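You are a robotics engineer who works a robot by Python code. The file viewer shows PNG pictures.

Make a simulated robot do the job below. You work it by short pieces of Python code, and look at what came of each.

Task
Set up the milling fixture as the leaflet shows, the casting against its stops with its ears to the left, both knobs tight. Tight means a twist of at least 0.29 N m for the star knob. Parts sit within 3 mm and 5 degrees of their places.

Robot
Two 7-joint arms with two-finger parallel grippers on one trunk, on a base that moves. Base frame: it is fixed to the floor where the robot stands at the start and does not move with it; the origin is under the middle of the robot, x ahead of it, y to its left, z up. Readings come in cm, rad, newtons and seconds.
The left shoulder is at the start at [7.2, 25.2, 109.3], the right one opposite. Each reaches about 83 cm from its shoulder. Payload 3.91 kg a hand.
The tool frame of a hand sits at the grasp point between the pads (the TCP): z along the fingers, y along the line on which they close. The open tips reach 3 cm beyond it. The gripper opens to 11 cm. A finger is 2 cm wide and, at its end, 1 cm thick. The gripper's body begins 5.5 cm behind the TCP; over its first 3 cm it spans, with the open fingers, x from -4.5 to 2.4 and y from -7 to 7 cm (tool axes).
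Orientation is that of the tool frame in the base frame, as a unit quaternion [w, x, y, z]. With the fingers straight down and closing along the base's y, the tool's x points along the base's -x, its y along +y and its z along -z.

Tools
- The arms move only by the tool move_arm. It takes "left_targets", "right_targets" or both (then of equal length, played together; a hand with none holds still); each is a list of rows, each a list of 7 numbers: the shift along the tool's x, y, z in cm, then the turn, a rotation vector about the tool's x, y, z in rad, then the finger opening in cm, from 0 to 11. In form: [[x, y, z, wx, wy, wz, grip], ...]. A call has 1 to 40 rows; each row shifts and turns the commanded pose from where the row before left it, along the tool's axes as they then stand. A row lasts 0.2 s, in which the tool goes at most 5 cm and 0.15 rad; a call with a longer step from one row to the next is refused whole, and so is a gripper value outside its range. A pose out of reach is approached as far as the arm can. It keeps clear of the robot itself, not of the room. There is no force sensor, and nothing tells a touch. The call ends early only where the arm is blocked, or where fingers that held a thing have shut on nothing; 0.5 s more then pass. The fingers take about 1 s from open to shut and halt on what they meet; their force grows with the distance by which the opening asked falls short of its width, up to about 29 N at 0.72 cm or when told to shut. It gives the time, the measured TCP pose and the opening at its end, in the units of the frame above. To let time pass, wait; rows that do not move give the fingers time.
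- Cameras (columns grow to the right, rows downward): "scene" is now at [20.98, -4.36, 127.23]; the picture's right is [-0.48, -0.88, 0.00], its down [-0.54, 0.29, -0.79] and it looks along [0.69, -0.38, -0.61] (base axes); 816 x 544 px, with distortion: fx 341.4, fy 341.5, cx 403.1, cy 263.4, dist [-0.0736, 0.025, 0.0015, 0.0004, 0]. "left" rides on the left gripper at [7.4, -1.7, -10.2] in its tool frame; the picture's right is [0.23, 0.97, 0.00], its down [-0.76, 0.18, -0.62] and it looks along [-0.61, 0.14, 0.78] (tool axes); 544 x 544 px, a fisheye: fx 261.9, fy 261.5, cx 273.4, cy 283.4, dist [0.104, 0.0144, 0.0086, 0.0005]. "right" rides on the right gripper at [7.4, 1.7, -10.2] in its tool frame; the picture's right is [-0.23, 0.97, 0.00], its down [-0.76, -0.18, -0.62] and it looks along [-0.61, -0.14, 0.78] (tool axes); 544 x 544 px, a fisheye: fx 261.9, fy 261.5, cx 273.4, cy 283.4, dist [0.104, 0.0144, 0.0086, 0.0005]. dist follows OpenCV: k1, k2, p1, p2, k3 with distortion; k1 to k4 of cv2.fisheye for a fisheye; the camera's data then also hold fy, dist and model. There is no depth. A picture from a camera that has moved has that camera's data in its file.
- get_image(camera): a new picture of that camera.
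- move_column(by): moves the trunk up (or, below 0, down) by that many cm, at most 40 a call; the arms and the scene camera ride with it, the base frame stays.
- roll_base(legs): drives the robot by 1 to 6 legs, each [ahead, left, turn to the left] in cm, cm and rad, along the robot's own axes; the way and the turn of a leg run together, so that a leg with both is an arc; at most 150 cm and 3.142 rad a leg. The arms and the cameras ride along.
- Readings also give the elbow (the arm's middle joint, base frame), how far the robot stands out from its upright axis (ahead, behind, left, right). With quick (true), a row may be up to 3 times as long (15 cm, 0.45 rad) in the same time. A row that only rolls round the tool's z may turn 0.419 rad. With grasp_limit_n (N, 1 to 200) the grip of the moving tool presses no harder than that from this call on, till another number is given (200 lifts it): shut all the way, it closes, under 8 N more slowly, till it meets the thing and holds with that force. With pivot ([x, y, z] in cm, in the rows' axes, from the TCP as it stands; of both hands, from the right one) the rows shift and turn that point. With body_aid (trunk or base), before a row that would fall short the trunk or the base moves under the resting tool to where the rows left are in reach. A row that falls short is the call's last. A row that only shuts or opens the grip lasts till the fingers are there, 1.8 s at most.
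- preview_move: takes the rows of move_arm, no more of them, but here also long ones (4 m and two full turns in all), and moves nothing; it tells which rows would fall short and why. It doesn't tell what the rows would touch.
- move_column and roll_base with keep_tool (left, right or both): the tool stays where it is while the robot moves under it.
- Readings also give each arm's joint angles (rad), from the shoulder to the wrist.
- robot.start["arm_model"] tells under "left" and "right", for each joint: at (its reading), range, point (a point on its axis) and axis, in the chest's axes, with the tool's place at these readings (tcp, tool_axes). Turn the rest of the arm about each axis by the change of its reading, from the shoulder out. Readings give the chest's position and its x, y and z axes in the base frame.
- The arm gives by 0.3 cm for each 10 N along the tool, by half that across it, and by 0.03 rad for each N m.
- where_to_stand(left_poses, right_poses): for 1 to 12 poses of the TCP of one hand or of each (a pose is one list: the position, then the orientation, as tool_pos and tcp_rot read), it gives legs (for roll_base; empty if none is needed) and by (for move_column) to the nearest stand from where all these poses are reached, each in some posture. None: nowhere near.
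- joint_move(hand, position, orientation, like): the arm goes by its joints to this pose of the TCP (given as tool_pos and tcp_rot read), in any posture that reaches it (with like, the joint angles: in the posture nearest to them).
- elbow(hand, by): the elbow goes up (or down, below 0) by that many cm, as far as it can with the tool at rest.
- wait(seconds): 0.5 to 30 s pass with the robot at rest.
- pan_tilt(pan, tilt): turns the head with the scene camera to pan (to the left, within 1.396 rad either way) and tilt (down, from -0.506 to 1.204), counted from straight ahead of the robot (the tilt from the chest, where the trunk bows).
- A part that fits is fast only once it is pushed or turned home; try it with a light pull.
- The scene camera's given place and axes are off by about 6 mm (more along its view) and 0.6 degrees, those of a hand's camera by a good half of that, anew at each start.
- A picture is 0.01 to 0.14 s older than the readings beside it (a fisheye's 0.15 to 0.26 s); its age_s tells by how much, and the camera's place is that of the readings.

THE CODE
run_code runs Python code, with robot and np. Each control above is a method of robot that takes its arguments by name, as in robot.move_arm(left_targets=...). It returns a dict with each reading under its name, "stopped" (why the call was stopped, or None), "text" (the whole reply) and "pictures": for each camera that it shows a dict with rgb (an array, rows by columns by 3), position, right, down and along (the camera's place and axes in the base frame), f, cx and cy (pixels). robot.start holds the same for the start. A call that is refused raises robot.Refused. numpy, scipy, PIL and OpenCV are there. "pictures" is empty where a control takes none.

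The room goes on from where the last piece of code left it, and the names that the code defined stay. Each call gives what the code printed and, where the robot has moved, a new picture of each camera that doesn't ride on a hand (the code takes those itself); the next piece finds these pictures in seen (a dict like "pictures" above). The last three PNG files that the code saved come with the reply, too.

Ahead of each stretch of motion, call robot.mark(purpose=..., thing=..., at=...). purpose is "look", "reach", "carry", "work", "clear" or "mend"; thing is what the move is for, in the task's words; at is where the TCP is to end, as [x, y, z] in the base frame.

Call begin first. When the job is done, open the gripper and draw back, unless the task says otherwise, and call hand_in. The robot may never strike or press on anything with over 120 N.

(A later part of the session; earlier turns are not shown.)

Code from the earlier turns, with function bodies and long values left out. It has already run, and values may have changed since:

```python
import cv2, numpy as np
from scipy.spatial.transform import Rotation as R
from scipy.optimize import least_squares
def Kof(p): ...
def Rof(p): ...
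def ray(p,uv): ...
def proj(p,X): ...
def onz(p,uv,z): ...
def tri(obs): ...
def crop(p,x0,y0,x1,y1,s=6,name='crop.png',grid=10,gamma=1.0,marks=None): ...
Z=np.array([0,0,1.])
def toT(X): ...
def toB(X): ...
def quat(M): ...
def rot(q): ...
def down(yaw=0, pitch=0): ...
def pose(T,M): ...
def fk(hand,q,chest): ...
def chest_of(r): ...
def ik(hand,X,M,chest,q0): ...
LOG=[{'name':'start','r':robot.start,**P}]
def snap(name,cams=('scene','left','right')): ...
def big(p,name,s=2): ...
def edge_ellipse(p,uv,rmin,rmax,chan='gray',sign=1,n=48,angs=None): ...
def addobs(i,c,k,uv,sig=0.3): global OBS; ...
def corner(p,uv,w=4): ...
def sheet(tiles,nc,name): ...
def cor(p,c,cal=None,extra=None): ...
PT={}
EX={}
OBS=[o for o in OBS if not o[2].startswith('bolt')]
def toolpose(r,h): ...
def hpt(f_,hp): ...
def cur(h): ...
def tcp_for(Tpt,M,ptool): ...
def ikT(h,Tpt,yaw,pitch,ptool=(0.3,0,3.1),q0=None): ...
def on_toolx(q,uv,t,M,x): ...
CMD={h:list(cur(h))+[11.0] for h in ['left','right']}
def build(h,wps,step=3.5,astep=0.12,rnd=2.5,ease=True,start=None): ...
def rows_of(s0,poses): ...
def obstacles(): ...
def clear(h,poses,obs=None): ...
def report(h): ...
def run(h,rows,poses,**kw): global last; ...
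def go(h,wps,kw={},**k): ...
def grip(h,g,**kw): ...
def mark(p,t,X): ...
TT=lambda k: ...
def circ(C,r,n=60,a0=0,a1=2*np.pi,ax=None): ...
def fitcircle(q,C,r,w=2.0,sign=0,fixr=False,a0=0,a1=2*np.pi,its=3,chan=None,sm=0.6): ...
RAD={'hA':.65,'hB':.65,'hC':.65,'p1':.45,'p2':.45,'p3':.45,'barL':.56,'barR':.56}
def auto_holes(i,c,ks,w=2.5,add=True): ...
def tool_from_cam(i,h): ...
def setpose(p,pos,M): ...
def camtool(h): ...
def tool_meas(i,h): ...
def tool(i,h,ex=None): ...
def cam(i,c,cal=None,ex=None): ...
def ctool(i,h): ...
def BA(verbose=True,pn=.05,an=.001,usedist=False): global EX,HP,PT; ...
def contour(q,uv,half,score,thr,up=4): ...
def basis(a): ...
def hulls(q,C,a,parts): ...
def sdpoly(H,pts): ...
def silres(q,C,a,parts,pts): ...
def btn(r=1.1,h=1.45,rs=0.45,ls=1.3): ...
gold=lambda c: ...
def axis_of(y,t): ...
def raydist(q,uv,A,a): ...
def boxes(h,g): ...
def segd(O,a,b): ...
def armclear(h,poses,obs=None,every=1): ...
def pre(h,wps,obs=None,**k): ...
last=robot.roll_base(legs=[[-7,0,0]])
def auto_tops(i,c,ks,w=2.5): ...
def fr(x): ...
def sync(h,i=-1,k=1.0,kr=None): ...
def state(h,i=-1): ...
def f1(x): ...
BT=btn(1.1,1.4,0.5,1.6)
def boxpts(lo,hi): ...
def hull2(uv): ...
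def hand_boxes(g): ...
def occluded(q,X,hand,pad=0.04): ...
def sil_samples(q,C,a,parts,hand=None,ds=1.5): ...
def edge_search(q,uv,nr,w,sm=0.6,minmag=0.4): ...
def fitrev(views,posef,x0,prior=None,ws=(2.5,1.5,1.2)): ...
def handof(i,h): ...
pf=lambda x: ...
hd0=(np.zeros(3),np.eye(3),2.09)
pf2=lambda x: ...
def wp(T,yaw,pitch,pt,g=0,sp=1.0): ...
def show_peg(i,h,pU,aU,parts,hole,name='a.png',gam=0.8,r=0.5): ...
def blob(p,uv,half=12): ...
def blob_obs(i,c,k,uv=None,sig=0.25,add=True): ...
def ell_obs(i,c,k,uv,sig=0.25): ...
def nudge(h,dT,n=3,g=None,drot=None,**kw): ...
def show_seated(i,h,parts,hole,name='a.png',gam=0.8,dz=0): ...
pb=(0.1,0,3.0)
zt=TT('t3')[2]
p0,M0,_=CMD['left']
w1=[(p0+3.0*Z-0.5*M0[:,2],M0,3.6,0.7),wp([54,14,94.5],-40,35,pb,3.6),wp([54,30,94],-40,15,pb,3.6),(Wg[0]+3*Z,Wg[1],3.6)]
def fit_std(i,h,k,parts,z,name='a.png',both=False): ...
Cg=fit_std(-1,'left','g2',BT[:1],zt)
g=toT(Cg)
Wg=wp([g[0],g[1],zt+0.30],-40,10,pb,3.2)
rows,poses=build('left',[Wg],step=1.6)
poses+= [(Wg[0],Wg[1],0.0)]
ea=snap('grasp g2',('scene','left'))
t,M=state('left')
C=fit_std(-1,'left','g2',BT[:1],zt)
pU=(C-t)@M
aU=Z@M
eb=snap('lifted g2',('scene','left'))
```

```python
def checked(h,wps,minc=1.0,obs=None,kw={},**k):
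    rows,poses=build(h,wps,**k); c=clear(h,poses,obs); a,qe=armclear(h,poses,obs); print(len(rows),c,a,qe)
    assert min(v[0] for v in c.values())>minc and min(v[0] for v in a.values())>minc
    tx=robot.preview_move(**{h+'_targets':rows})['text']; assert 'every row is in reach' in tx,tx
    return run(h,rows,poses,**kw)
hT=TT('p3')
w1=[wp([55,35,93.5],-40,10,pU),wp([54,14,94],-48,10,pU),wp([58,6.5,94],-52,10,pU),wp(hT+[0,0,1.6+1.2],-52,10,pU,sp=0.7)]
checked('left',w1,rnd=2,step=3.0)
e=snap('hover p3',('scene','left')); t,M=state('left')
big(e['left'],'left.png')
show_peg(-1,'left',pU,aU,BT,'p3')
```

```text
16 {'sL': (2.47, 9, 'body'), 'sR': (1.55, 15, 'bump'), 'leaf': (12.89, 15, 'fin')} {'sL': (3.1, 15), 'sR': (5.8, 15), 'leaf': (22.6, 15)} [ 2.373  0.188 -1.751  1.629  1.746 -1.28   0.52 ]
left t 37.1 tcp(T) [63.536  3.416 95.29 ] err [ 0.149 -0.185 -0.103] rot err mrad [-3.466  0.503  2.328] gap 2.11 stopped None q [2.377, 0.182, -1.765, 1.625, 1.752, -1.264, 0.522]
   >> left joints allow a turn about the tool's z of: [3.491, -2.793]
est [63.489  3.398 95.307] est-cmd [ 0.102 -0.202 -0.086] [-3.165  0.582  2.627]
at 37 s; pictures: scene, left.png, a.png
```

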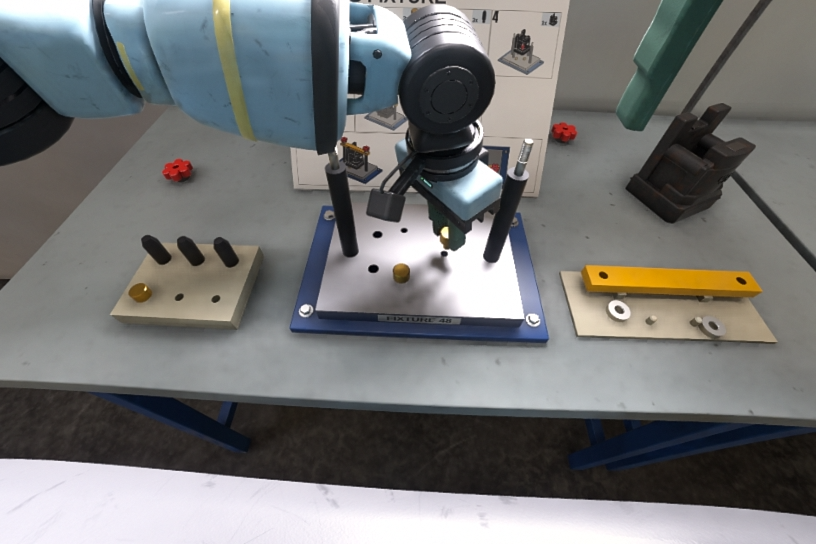

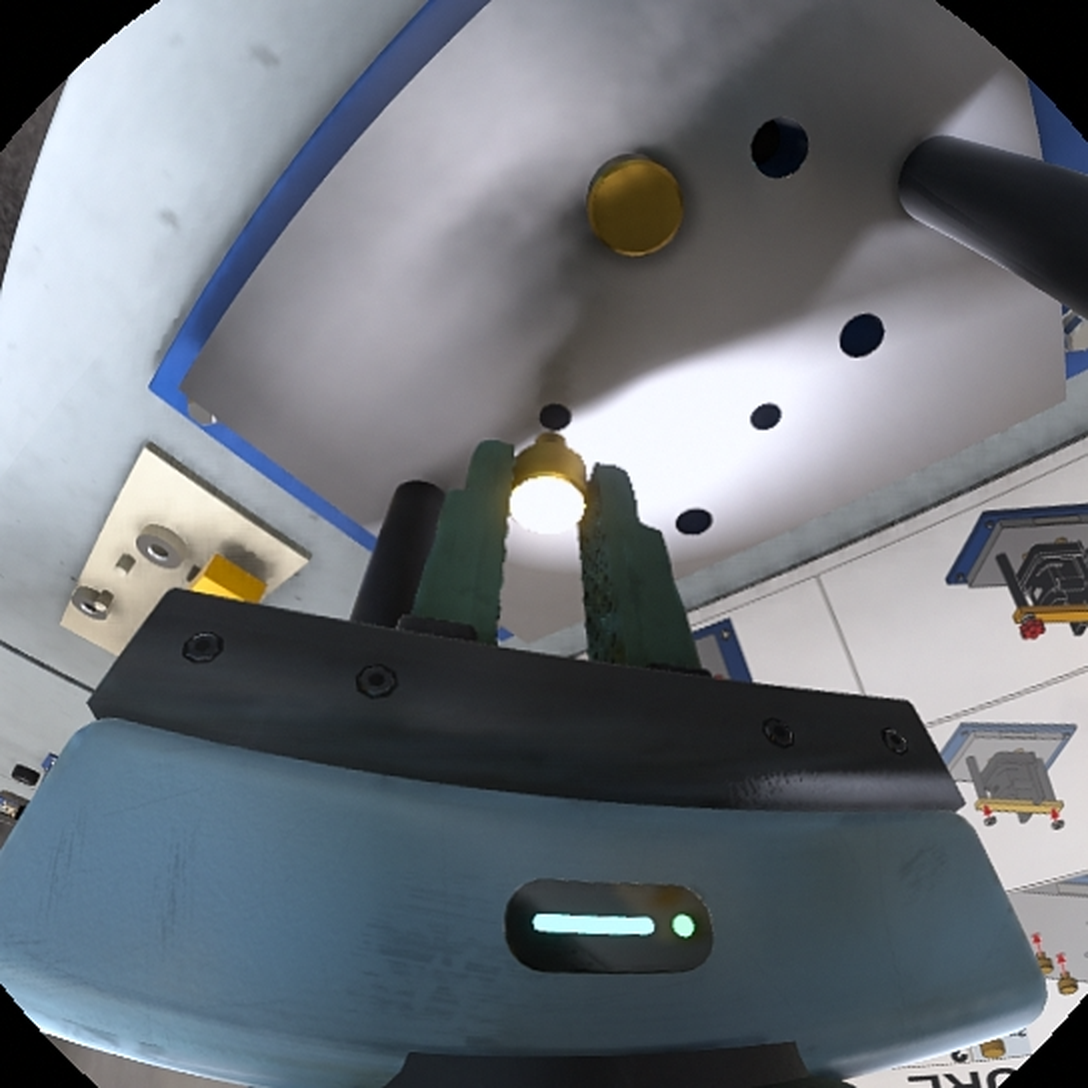

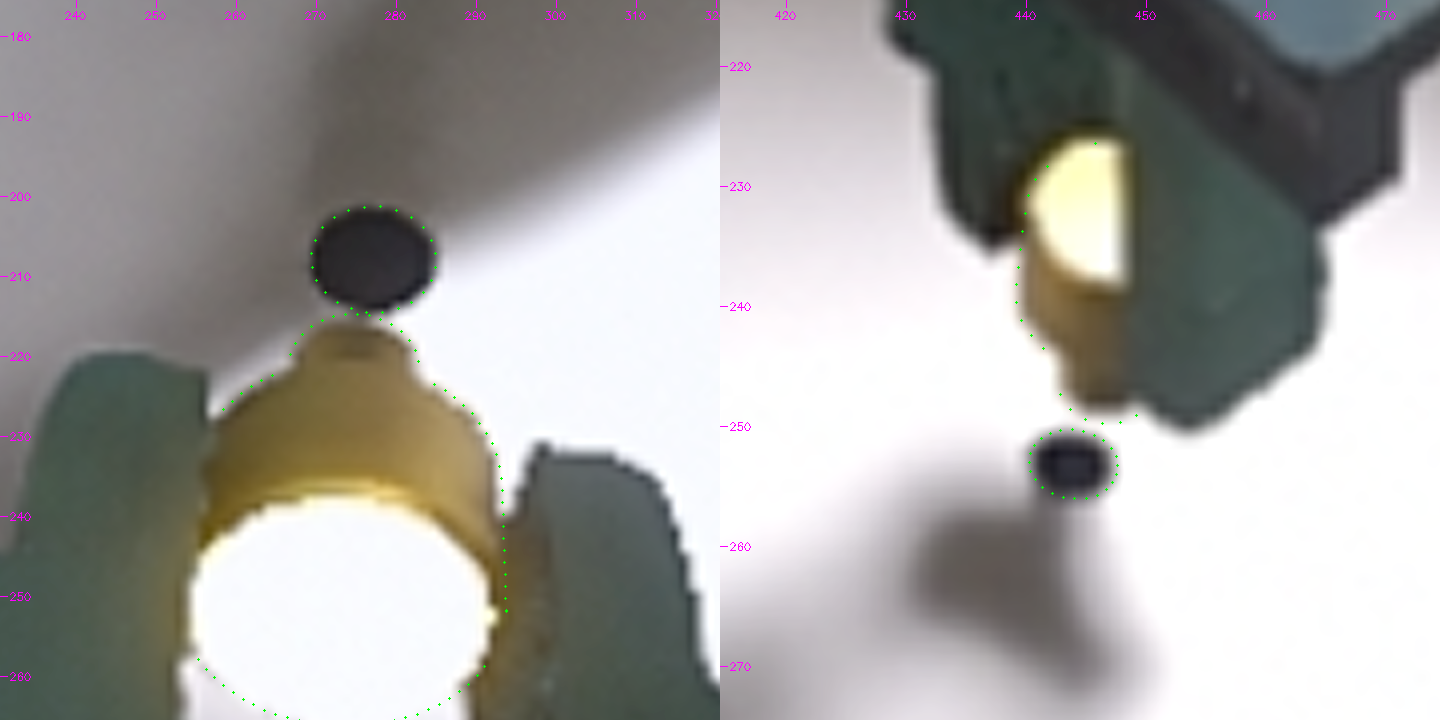

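```python
ih=len(LOG)-1
auto_holes(ih,'left',['hA','hB','hC','p2','p3'],w=3); auto_holes(ih,'scene',['hA','hB','barL','barR'])
BA(usedist=True,pn=0.08,an=0.0015,verbose=['p3','p2','hA','hB','hC'])
def fit_inhand(i,h,pU,aU,parts,views=None,prior=(.1,.03,.1,.1,.02),name='a.png',half=45):
    t,M=tool(i,h); hd=handof(i,h)
    def lp(x):
        a=R.from_rotvec([0,x[3],0]).apply(aU)+[0,x[4],0]; return x[:3],a/np.linalg.norm(a)
    pf=lambda x:(t+M@lp(x)[0],M@lp(x)[1],parts)
    vs=[(cam(i,c),hd) for c in (views or [h])]
    x,E,res=fitrev(vs,pf,[*pU,0,0],prior=prior); print('inhand',x,'res',res)
    q=vs[0][0]; c=proj(q,t+M@pU).astype(int)
    sheet([crop(q,c[0]-half,c[1]-half,c[0]+half,c[1]+half,360//half,None,gamma=0.8,marks=m) for m in (sil_samples(q,*pf(x),hand=hd)[0],E[0])],2,name)
    return lp(x)
t,M=state('left')
print('tip-hole old',toT(t+M@(pU-1.6*aU)-PT['p3']))
pU2,aU2=fit_inhand(-1,'left',pU,aU,BT)
print('tip-hole',toT(t+M@(pU2-1.6*aU2)-PT['p3']),'axis',toT(M@aU2))
show_peg(-1,'left',pU2,aU2,BT,'p3','b.png')
```

```text
18 left hA d [ 0.031 -0.037] r 0.705 res 0.09 56
18 left hB d [ 0.009 -0.046] r 0.705 res 0.09 60
18 left hC d [-0.01  -0.033] r 0.696 res 0.11 60
18 left p2 d [-0.002 -0.044] r 0.507 res 0.09 60
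18 left p3 d [ 0.01  -0.007] r 0.505 res 0.11 60
18 scene hA d [-0.011  0.016] r 0.674 res 0.1 60
18 scene hB d [-0.014  0.01 ] r 0.656 res 0.02 60
18 scene barL d [-0.011  0.02 ] r 0.575 res 0.01 60
18 scene barR d [-0.011  0.03 ] r 0.577 res 0.09 60
cost 58.938814981114206 365 HP [ 0.961  5.583  2.988  2.317 -6.418  2.516  4.597] ex rms [0.046 0.036 0.047 0.425 0.682 0.483]
scene [ 0.253  0.098 -0.31 ] [-0.214  0.028 -0.451] sd [0.064 0.078 0.07 ] [0.093 0.074 0.068]
left [0.004 0.121 0.299] [-0.007 -0.008  0.158] sd [0.015 0.033 0.044] [0.071 0.062 0.058]
right [0.203 0.301 0.263] [-0.014  0.062 -0.155] sd [0.017 0.034 0.046] [0.08  0.068 0.061]
hA [60.626 12.595 89.382] [0.036 0.036 0.057]
hB [66.617 12.594 89.385] [0.041 0.038 0.058]
hC [70.425  4.686 89.379] [0.045 0.044 0.058]
p2 [67.617  8.879 89.379] [0.041 0.039 0.057]
p3 [63.614  3.283 89.378] [0.038 0.04  0.057]
est [63.464  3.424 95.342] est-cmd [ 0.077 -0.176 -0.05 ] [-3.17   0.584  3.414]
tip-hole old [ 0.068 -0.194  1.159]
inhand [ 0.125 -0.015  3.258 -0.019 -0.02 ] res 0.18958398181749034
tip-hole [ 0.15  -0.243  1.135] axis [-0.025  0.01   1.   ]
at 37 s; pictures: a.png, b.png
```

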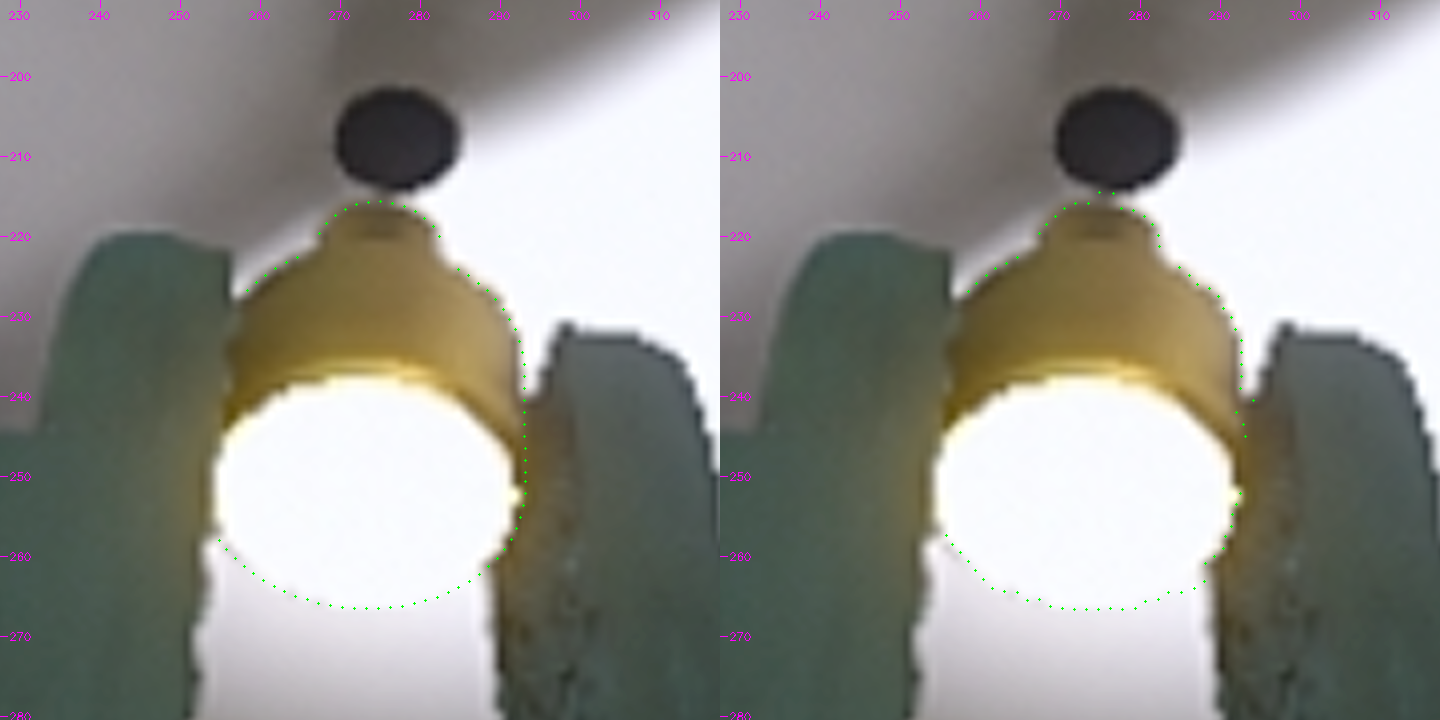

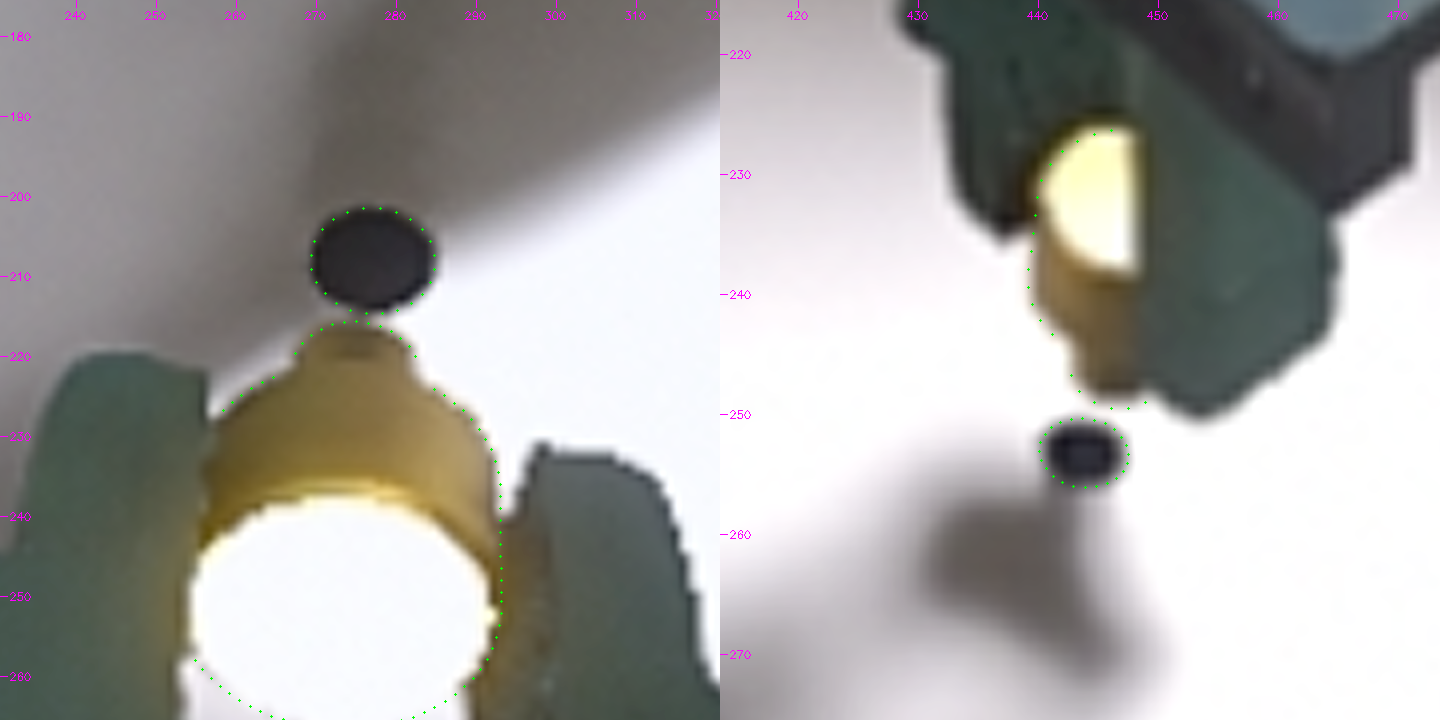

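```python
RAD.update({'p1':.5,'p2':.5,'p3':.5,'hA':.69,'hB':.69,'hC':.69})
def resect(i,h,ks,w=3,pn=.08,an=.0015):
    i=i%len(LOG); auto_holes(i,h,ks,w=w); os_=[o for o in OBS if o[0]==i and o[1]==h]
    f=lambda y:np.r_[np.concatenate([(proj(cam(i,h,None,y-1),PT[o[2]])-o[3])/o[4] for o in os_]),(y-1)/([pn]*3+[an]*3)]
    so=least_squares(f,np.ones(6),loss='soft_l1',f_scale=2); EX[(i,h)]=so.x-1; print('resect',toT(so.x[:3]-1),so.cost); return state(h,i)
pU,aU=(pU+2*pU2)/3,(aU+2*aU2)/3
nudge('left',[-0.10,0.17,-0.85],3)
e=snap('low p3',('scene','left')); t,M=resect(-1,'left',['hA','hB','hC','p2'])
off=toT(t+M@(pU-1.6*aU)-PT['p3']); print('tip-hole',off)
show_peg(-1,'left',pU,aU,BT,'p3','b.png')
```

```text
left t 37.9 tcp(T) [63.315  3.738 94.4  ] err [ 0.028 -0.033 -0.143] rot err mrad [-4.045 -1.257  6.688] gap 2.11 stopped None q [2.367, 0.19, -1.775, 1.642, 1.737, -1.251, 0.534]
   >> left joints allow a turn about the tool's z of: [3.491, -2.793]
19 left hA d [-0.061  0.059] r 0.695 res 0.09 58
19 left hB d [-0.174  0.064] r 0.694 res 0.09 60
19 left hC d [-0.229  0.211] r 0.688 res 0.11 60
19 left p2 d [-0.187  0.133] r 0.498 res 0.1 60
resect [-0.015 -0.118  0.245] 4.655671635017372
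est [63.353  3.613 94.693] est-cmd [ 0.065 -0.158  0.151] [-3.382 -0.866  5.03 ]
tip-hole [ 0.019 -0.039  0.495]
at 38 s; pictures: scene, b.png
```

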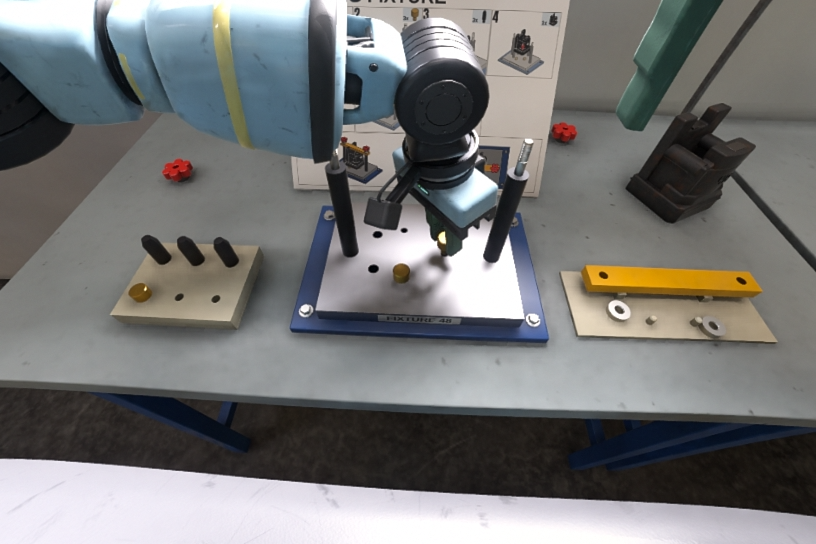

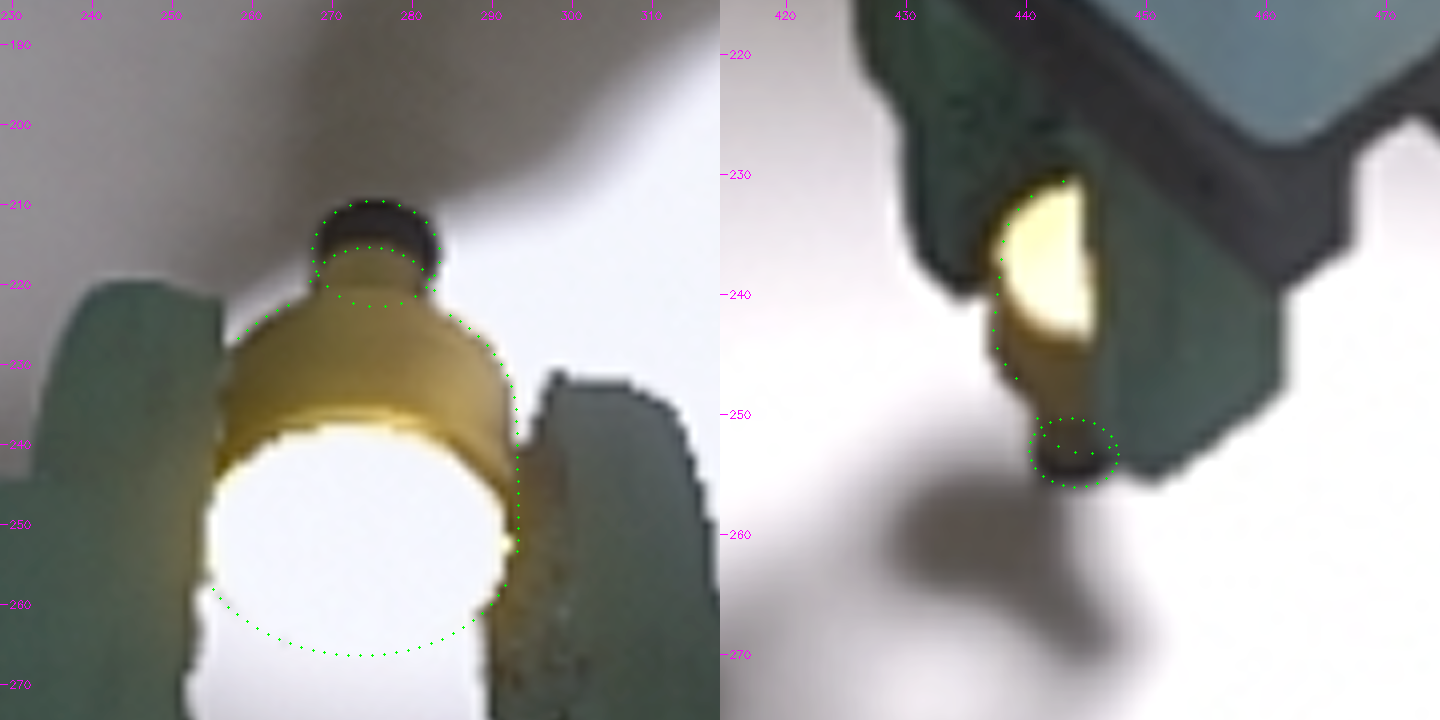

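```python
OBS=[o for o in OBS if o[0]!=len(LOG)-1]
def path(h,pts,**kw):
    p0,M0,g0=CMD[h]; poses=[(p0+toB(p[:3]),M0,p[3] if len(p)>3 else g0) for p in pts]
    return run(h,rows_of(CMD[h],poses),poses,**kw)
path('left',[(0,-0.09,-0.08),(0,-0.09,-0.25),(0,-0.09,-0.45),(0,-0.09,-0.7),(0,-0.09,-0.7)])
e=snap('mouth p3',('scene','left')); t,M=resect(-1,'left',['hA','hB','hC','p2'])
off=toT(t+M@(pU-1.6*aU)-PT['p3']); print('tip-hole',off)
show_peg(-1,'left',pU,aU,BT,'p3','b.png')
```

```text
left t 39.1 tcp(T) [63.411  3.596 93.79 ] err [ 0.124 -0.084 -0.053] rot err mrad [-2.044 -1.336  8.208] gap 2.11 stopped None q [2.356, 0.185, -1.78, 1.641, 1.723, -1.244, 0.541]
   >> left joints allow a turn about the tool's z of: [3.491, -2.793]
20 left hA d [-0.012 -0.025] r 0.703 res 0.09 60
20 left hB d [-0.073 -0.006] r 0.703 res 0.1 60
20 left hC d [-0.094  0.072] r 0.692 res 0.13 60
20 left p2 d [-0.077  0.025] r 0.503 res 0.11 60
resect [-0.036 -0.016  0.125] 1.936080316188633
est [63.357  3.572 93.979] est-cmd [ 0.07  -0.108  0.136] [-2.408 -1.726  6.227]
tip-hole [ 0.028 -0.075 -0.219]
at 39 s; pictures: scene, b.png
```

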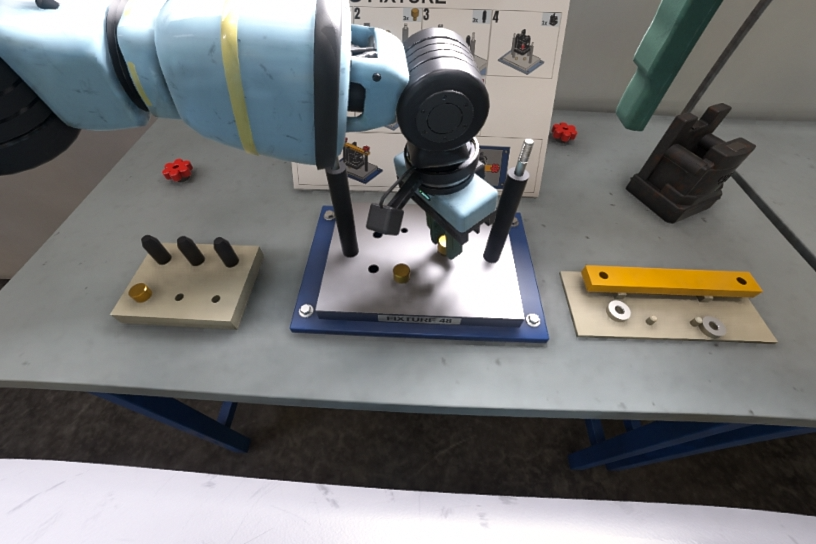

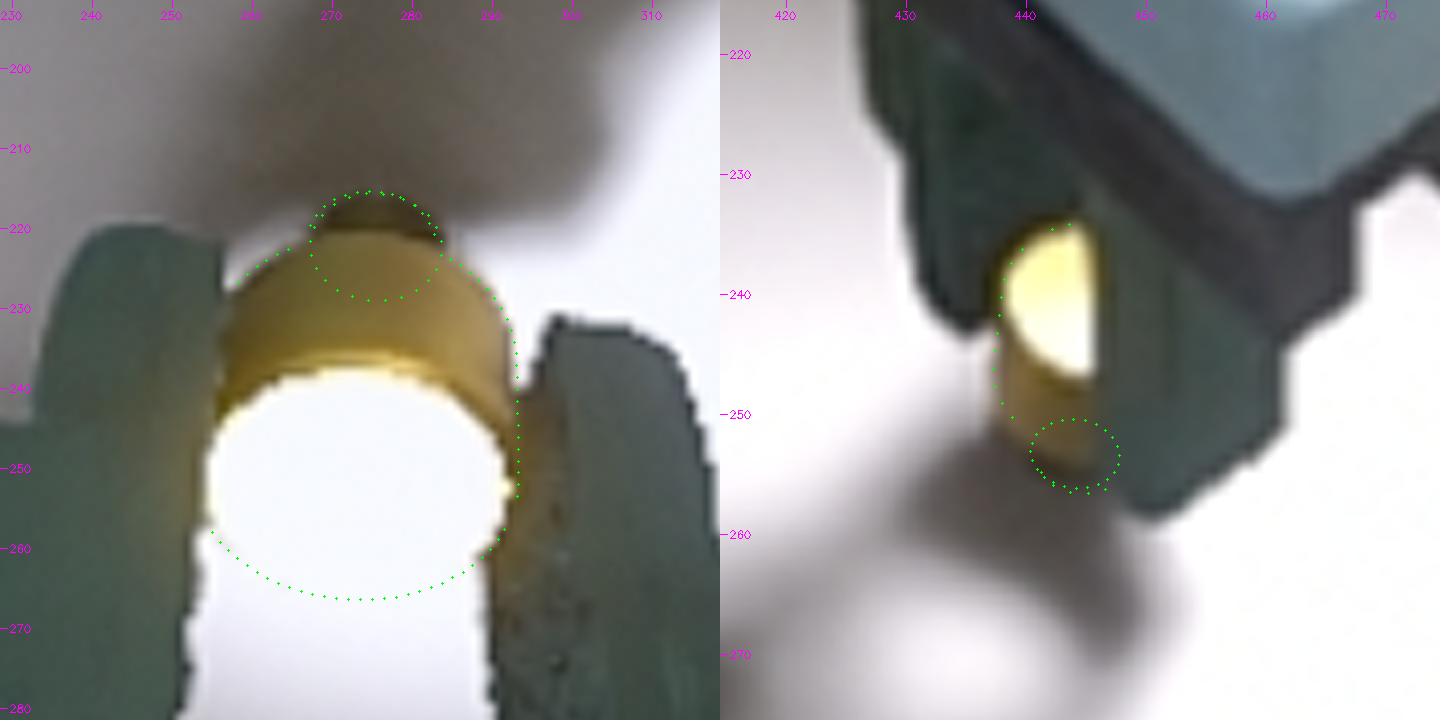

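```python
OBS=[o for o in OBS if o[0]!=len(LOG)-1]
path('left',[(0,0.02,-0.4),(0,0.03,-0.85),(0,0.03,-1.25),(0,0.03,-1.5),(0,0.03,-1.5)])
e=snap('home p3',('scene','left')); t,M=state('left'); print('underside',toT(t+M@pU-PT['p3']))
if (t+M@pU-PT['p3'])[2]<0.3:
    g=TT('g1'); Wg=wp([g[0]-.03,g[1]+.04,zt+0.30],-10,10,pb,3.6)
    mark('clear','second rest button',CMD['left'][0]+3*Z)
    grip('left',3.3)
    p0,M0,_=CMD['left']
    mark('reach','third rest button in the tray',Wg[0])
    w1=[(p0+3.2*Z,M0,3.3,0.7),wp([55,8,94],-45,10,pb,3.6),wp([53.5,18,94],-35,10,pb,3.6),wp([54.5,37,93.5],-15,10,pb,3.6),(Wg[0]+3*Z,Wg[1],3.6,0.8)]
    checked('left',w1,rnd=2)
    e=snap('above g1',('scene','left')); state('left')
    Cg=fit_std(-1,'left','g1',BT[:1],zt)
    q=cam(-1,'scene'); crop(q,360,205,480,295,8,'b.png',marks=np.vstack([sil_samples(q,PT[k],Z,BT[:1])[0] for k in ['p1','p3']]))
```

```text
left t 40.1 tcp(T) [63.403  3.59  92.55 ] err [ 0.116 -0.12   0.207] rot err mrad [-2.121 -6.049 -1.399] gap 2.11 stopped None q [2.335, 0.185, -1.792, 1.648, 1.695, -1.227, 0.543]
   >> left joints allow a turn about the tool's z of: [3.491, -2.443]
est [63.37   3.597 92.607] est-cmd [ 0.083 -0.114  0.265] [-2.423 -6.626 -1.521]
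underside [ 0.024 -0.038  0.01 ]
left t 40.8 tcp(T) [62.986  3.41  92.45 ] err [-0.301 -0.3    0.107] rot err mrad [-2.761  1.894 -6.246] gap 3.21 stopped None q [2.332, 0.183, -1.789, 1.648, 1.702, -1.227, 0.541]
   >> left joints allow a turn about the tool's z of: [3.491, -2.443]
16 {'sL': (3.31, 2, 'body'), 'sR': (1.65, 0, 'bump'), 'leaf': (11.72, 0, 'fin')} {'sL': (1.4, 0), 'sR': (4.7, 0), 'leaf': (21.6, 0)} [ 2.572  1.386 -1.941  2.279  1.583 -1.458  0.721]
left t 44.5 tcp(T) [55.258 42.333 94.56 ] err [ 0.163 -0.187 -0.086] rot err mrad [ 0.091 -0.409  0.886] gap 3.62 stopped None q [2.571, 1.382, -1.943, 2.278, 1.581, -1.456, 0.724]
   >> left joints allow a turn about the tool's z of: [3.665, -2.269]
est [55.166 42.374 94.567] est-cmd [ 0.071 -0.145 -0.079] [0.152 0.553 1.668]
fit [55.589 42.45 ] vs [55.541 42.406] 0.2564682442620944
at 45 s; pictures: scene, a.png, b.png
```

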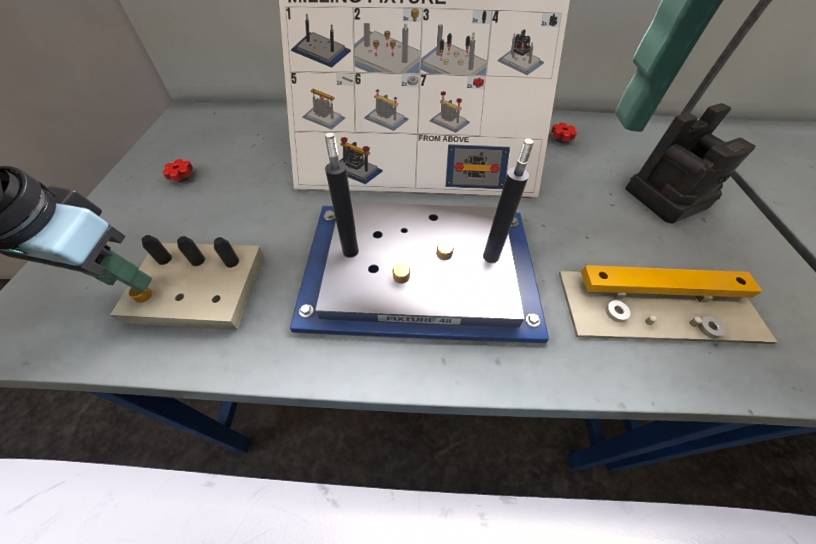

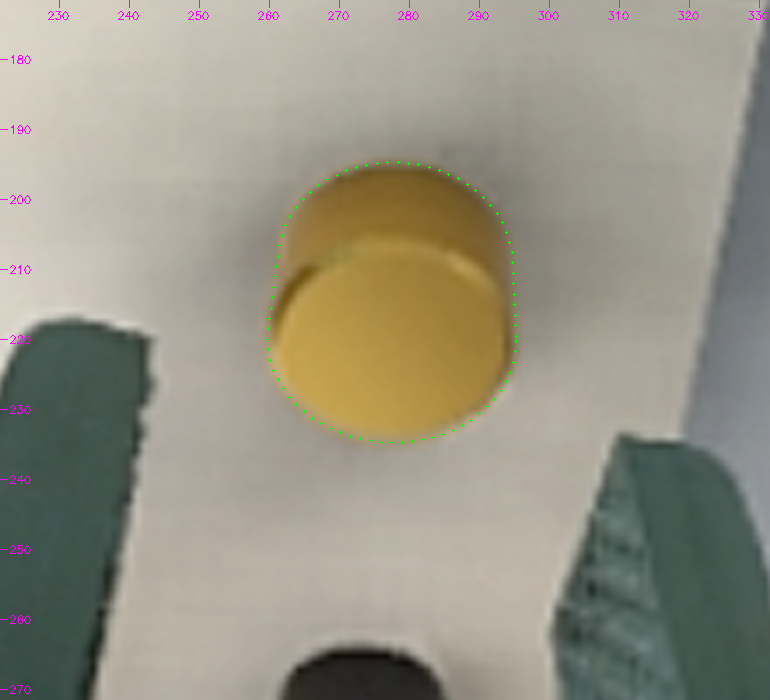

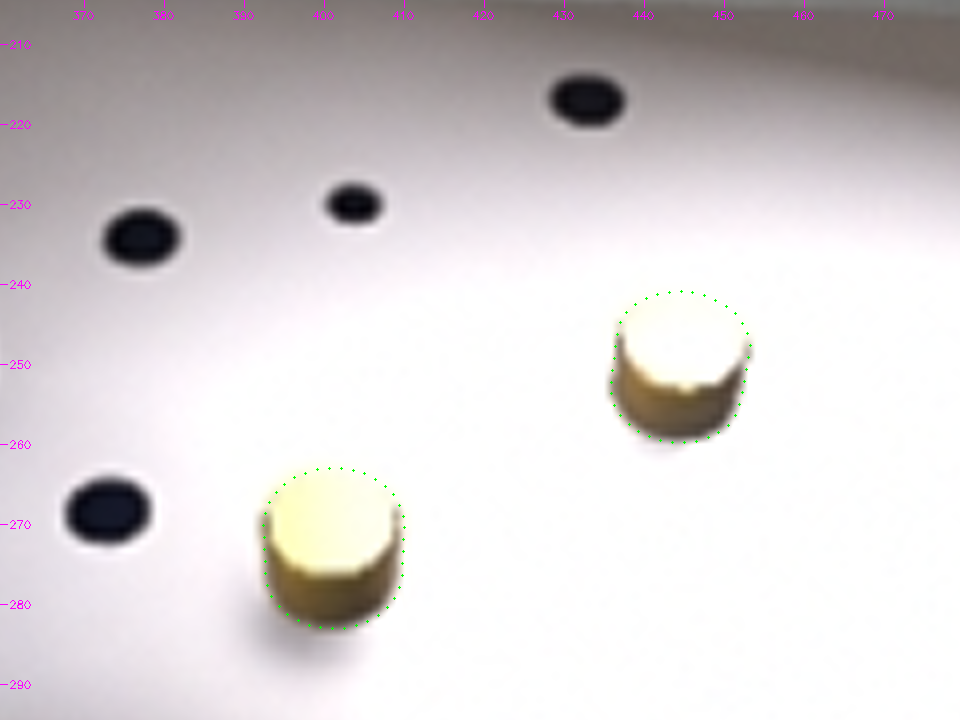

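```python
sync('left',k=0.3)
g=toT(Cg); Wg=wp([g[0],g[1],zt+0.33],-10,10,pb,3.2)
rows,poses=build('left',[Wg],step=1.6); poses+= [(Wg[0],Wg[1],0.0)]
run('left',rows_of(CMD['left'],poses),poses)
ea=snap('grasp g1',('scene','left')); t,M=state('left')
C=fit_std(-1,'left','g1',BT[:1],zt)
pU=(C-t)@M; aU=Z@M; print(pU,aU)
for y in [15,25,32]:
    P_=[wp(TT('p2'),y,10,pU)[:3]]; print(y,clear('left',P_),armclear('left',P_))
```

```text
left t 46.6 tcp(T) [55.121 42.529 91.57 ] err [-0.053  0.007 -0.106] rot err mrad [ 4.055 -1.314  5.726] gap 2.08 stopped None q [2.501, 1.384, -1.97, 2.285, 1.503, -1.395, 0.738]
   >> left joints allow a turn about the tool's z of: [3.665, -2.269]
est [55.149 42.498 91.619] est-cmd [-0.024 -0.025 -0.057] [ 3.982 -0.54   4.595]
fit [55.574 42.423] vs [55.541 42.406] 0.1156474704650591
[ 0.139 -0.015  3.271] [-0.173  0.004 -0.985]
15 {'sL': (1.21, 0, 'body'), 'sR': (4.28, 0, 'body'), 'leaf': (9.12, 0, 'fin')} ({'sL': (-0.0, 0), 'sR': (5.7, 0), 'leaf': (18.9, 0)}, array([ 2.335,  0.208, -1.814,  1.576,  1.628, -1.387,  1.623]))
25 {'sL': (1.47, 0, 'body'), 'sR': (4.19, 0, 'body'), 'leaf': (8.77, 0, 'fin')} ({'sL': (0.1, 0), 'sR': (5.2, 0), 'leaf': (18.8, 0)}, array([ 2.34 ,  0.186, -1.823,  1.551,  1.643, -1.41 ,  1.789]))
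32 {'sL': (1.5, 0, 'body'), 'sR': (3.43, 0, 'cam'), 'leaf': (8.57, 0, 'fin')} ({'sL': (0.2, 0), 'sR': (4.8, 0), 'leaf': (18.6, 0)}, array([ 2.344,  0.171, -1.83 ,  1.532,  1.658, -1.425,  1.902]))
at 47 s; pictures: scene, a.png
```

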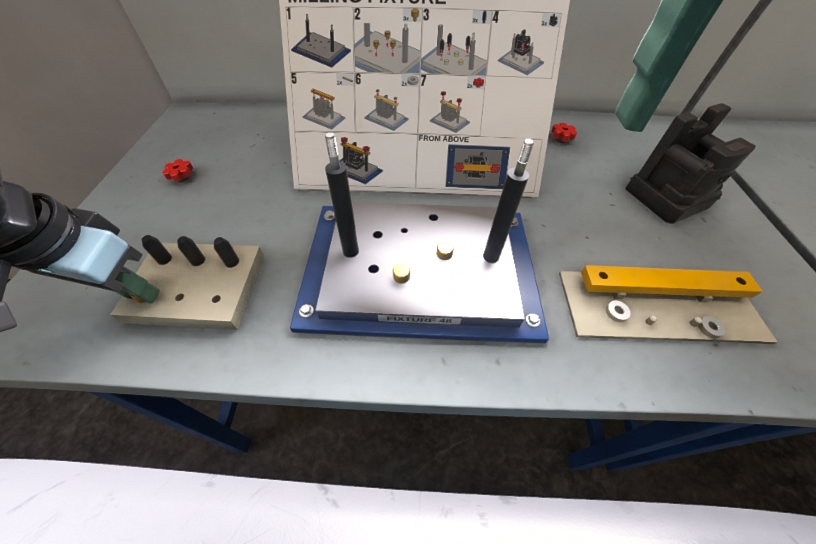

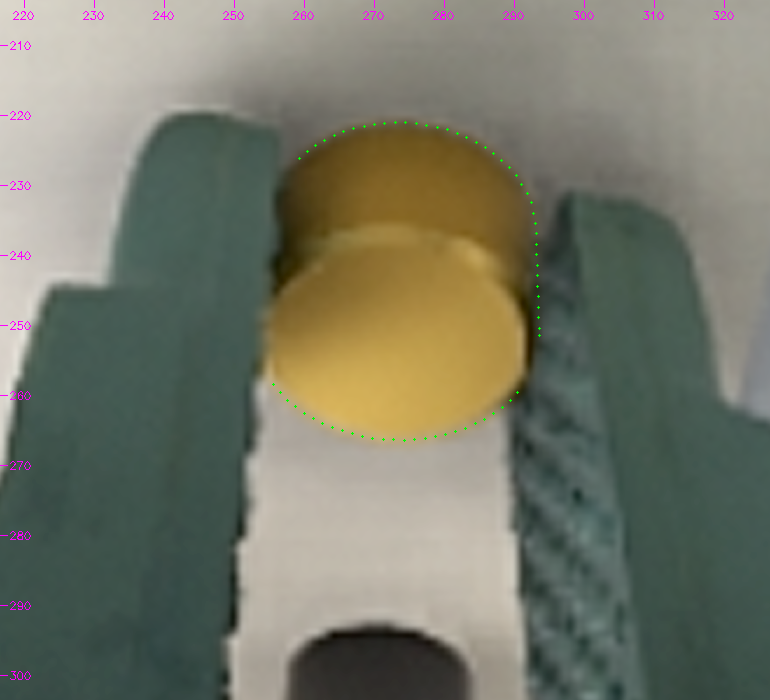

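```python
for i_,uvs in [(18,[(330,153),(300,150),(250,138),(150,108),(370,112)]),(8,[(285,63),(232,240),(150,86),(147,205)]),(12,[(140,168),(75,337),(30,152),(20,312)])]:
    r_=LOG[i_]['r']; q=cam(i_,'scene'); X_,M_,pts=fk('left',r_['left_joint angles'],chest_of(r_)); fa=pts[4]-pts[5]; fa/=np.linalg.norm(fa)
    print(LOG[i_]['name'],[raydist(q,uv,pts[5],fa) for uv in uvs])
hT=TT('p2')
mark('carry','third rest button to the rear small hole',wp(hT,27,10,pU)[0])
p0,M0,_=CMD['left']
w1=[(p0+2.4*Z,M0,0,0.35),(p0+3.6*Z,M0,0,0.5),wp([55,38,93.8],-6,10,pU),wp([53.5,14,94.3],18,10,pU),wp([57,7.6,94.3],22,10,pU),wp([64,7.8,94.3],27,10,pU),wp(hT+[0,0,1.6+2.0],27,10,pU,sp=0.6)]
checked('left',w1,rnd=1.5,step=3.0)
```

```text
hover p3 [(-6.59, 8.0), (-6.48, 10.2), (-5.8, 13.8), (-4.1, 20.5), (-3.42, 5.0)]
above fallen [(6.48, 8.7), (-6.37, 8.0), (1.44, 16.1), (-6.02, 13.7)]
hover p1 [(5.28, 10.8), (-6.52, 8.0), (3.53, 19.3), (-6.39, 11.9)]
22 {'sL': (1.17, 19, 'body'), 'sR': (3.1, 18, 'body'), 'leaf': (10.36, 21, 'fin')} {'sL': (3.6, 21), 'sR': (6.9, 20), 'leaf': (20.6, 21)} [ 2.433  0.176 -1.839  1.532  1.74  -1.423  1.791]
left t 51.4 tcp(T) [67.331  8.61  95.98 ] err [ 0.105 -0.087 -0.244] rot err mrad [ 2.76  -1.114  0.976] gap 2.09 stopped None q [2.454, 0.166, -1.869, 1.525, 1.765, -1.4, 1.784]
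   >> left joints allow a turn about the tool's z of: [4.712, -1.222]
at 51 s; pictures: scene
```

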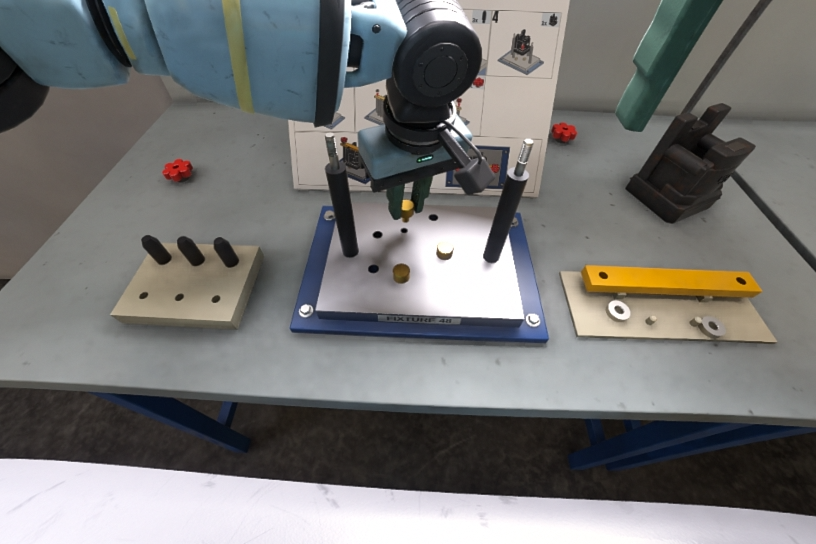

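```python
def armclear(h,poses,obs=None,every=1,q0=None):
    obs=obs or obstacles(); q=np.array(last[h+'_joint angles']) if q0 is None else q0; out={}
    for i,(p,M,g) in list(enumerate(poses))[::-every][::-1]:
        q,e=ik(h,p,M,chest_of(last),q); pts=fk(h,q,chest_of(last))[2]; a=pts[5]; fa=(pts[4]-a)/np.linalg.norm(pts[4]-a)
        for k,O in obs.items():
            s=(O[:,:3]-a)@fa; r=np.linalg.norm(O[:,:3]-a-np.outer(s,fa),axis=1)
            prof=[(-4.3,6,4.6),(6,13,6.6),(13,16,6.0),(16,34,5.3)]
            d=min((np.hypot(np.maximum(0,np.maximum(s0-s,s-s1)),np.maximum(0,r-rr))-O[:,3]).min() for s0,s1,rr in prof)
            if d<out.get(k,(99,))[0]: out[k]=(round(float(d),1),i)
    return out,q
P_=[wp(TT('p2'),27,10,pU)[:3]]; print(armclear('left',P_),toT(last['left_elbow']))
last=robot.elbow(hand='left',by=9); report('left'); print(armclear('left',P_),toT(last['left_elbow']))
e=snap('hover p2',('scene','left')); t,M=resect(-1,'left',['hA','hB','hC','p2'])
print('tip-hole old',toT(t+M@(pU-1.6*aU)-PT['p2']))
pU2,aU2=fit_inhand(-1,'left',pU,aU,BT)
print('tip-hole',toT(t+M@(pU2-1.6*aU2)-PT['p2']),'axis',toT(M@aU2))
show_peg(-1,'left',pU2,aU2,BT,'p2','b.png'); big(e['left'],'left.png')
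```

```text
({'sL': (-0.3, 0), 'sR': (5.6, 0), 'leaf': (18.5, 0)}, array([ 2.404,  0.164, -1.907,  1.547,  1.715, -1.345,  1.814])) [ 53.137  35.296 120.15 ]
left t 52.8 tcp(T) [67.285  8.474 96.13 ] err [ 0.058 -0.224 -0.094] rot err mrad [1.698 0.572 0.96 ] gap 2.09 stopped None q [2.787, -0.03, -2.33, 1.524, 2.243, -1.026, 1.6]
({'sL': (2.7, 0), 'sR': (4.8, 0), 'leaf': (18.0, 0)}, array([ 2.74 , -0.05 , -2.368,  1.544,  2.205, -0.955,  1.636])) [ 48.403  29.585 129.05 ]
24 left hA d [0.05  0.076] r 0.706 res 0.1 60
24 left hB d [0.045 0.061] r 0.694 res 0.11 60
24 left hC d [0.065 0.092] r 0.706 res 0.1 60
24 left p2 d [0.05  0.084] r 0.499 res 0.1 60
resect [-0.053 -0.084  0.004] 1.7494210146413165
est [67.269  8.423 96.127] est-cmd [ 0.043 -0.274 -0.097] [ 1.519  0.273 -0.269]
tip-hole old [ 0.045 -0.272  1.903]
inhand [ 0.073  0.003  3.369 -0.015  0.012] res 0.14544724944811632
tip-hole [ 0.139 -0.225  1.818] axis [-0.02   0.006  1.   ]
at 53 s; pictures: scene, a.png, b.png, left.png
```

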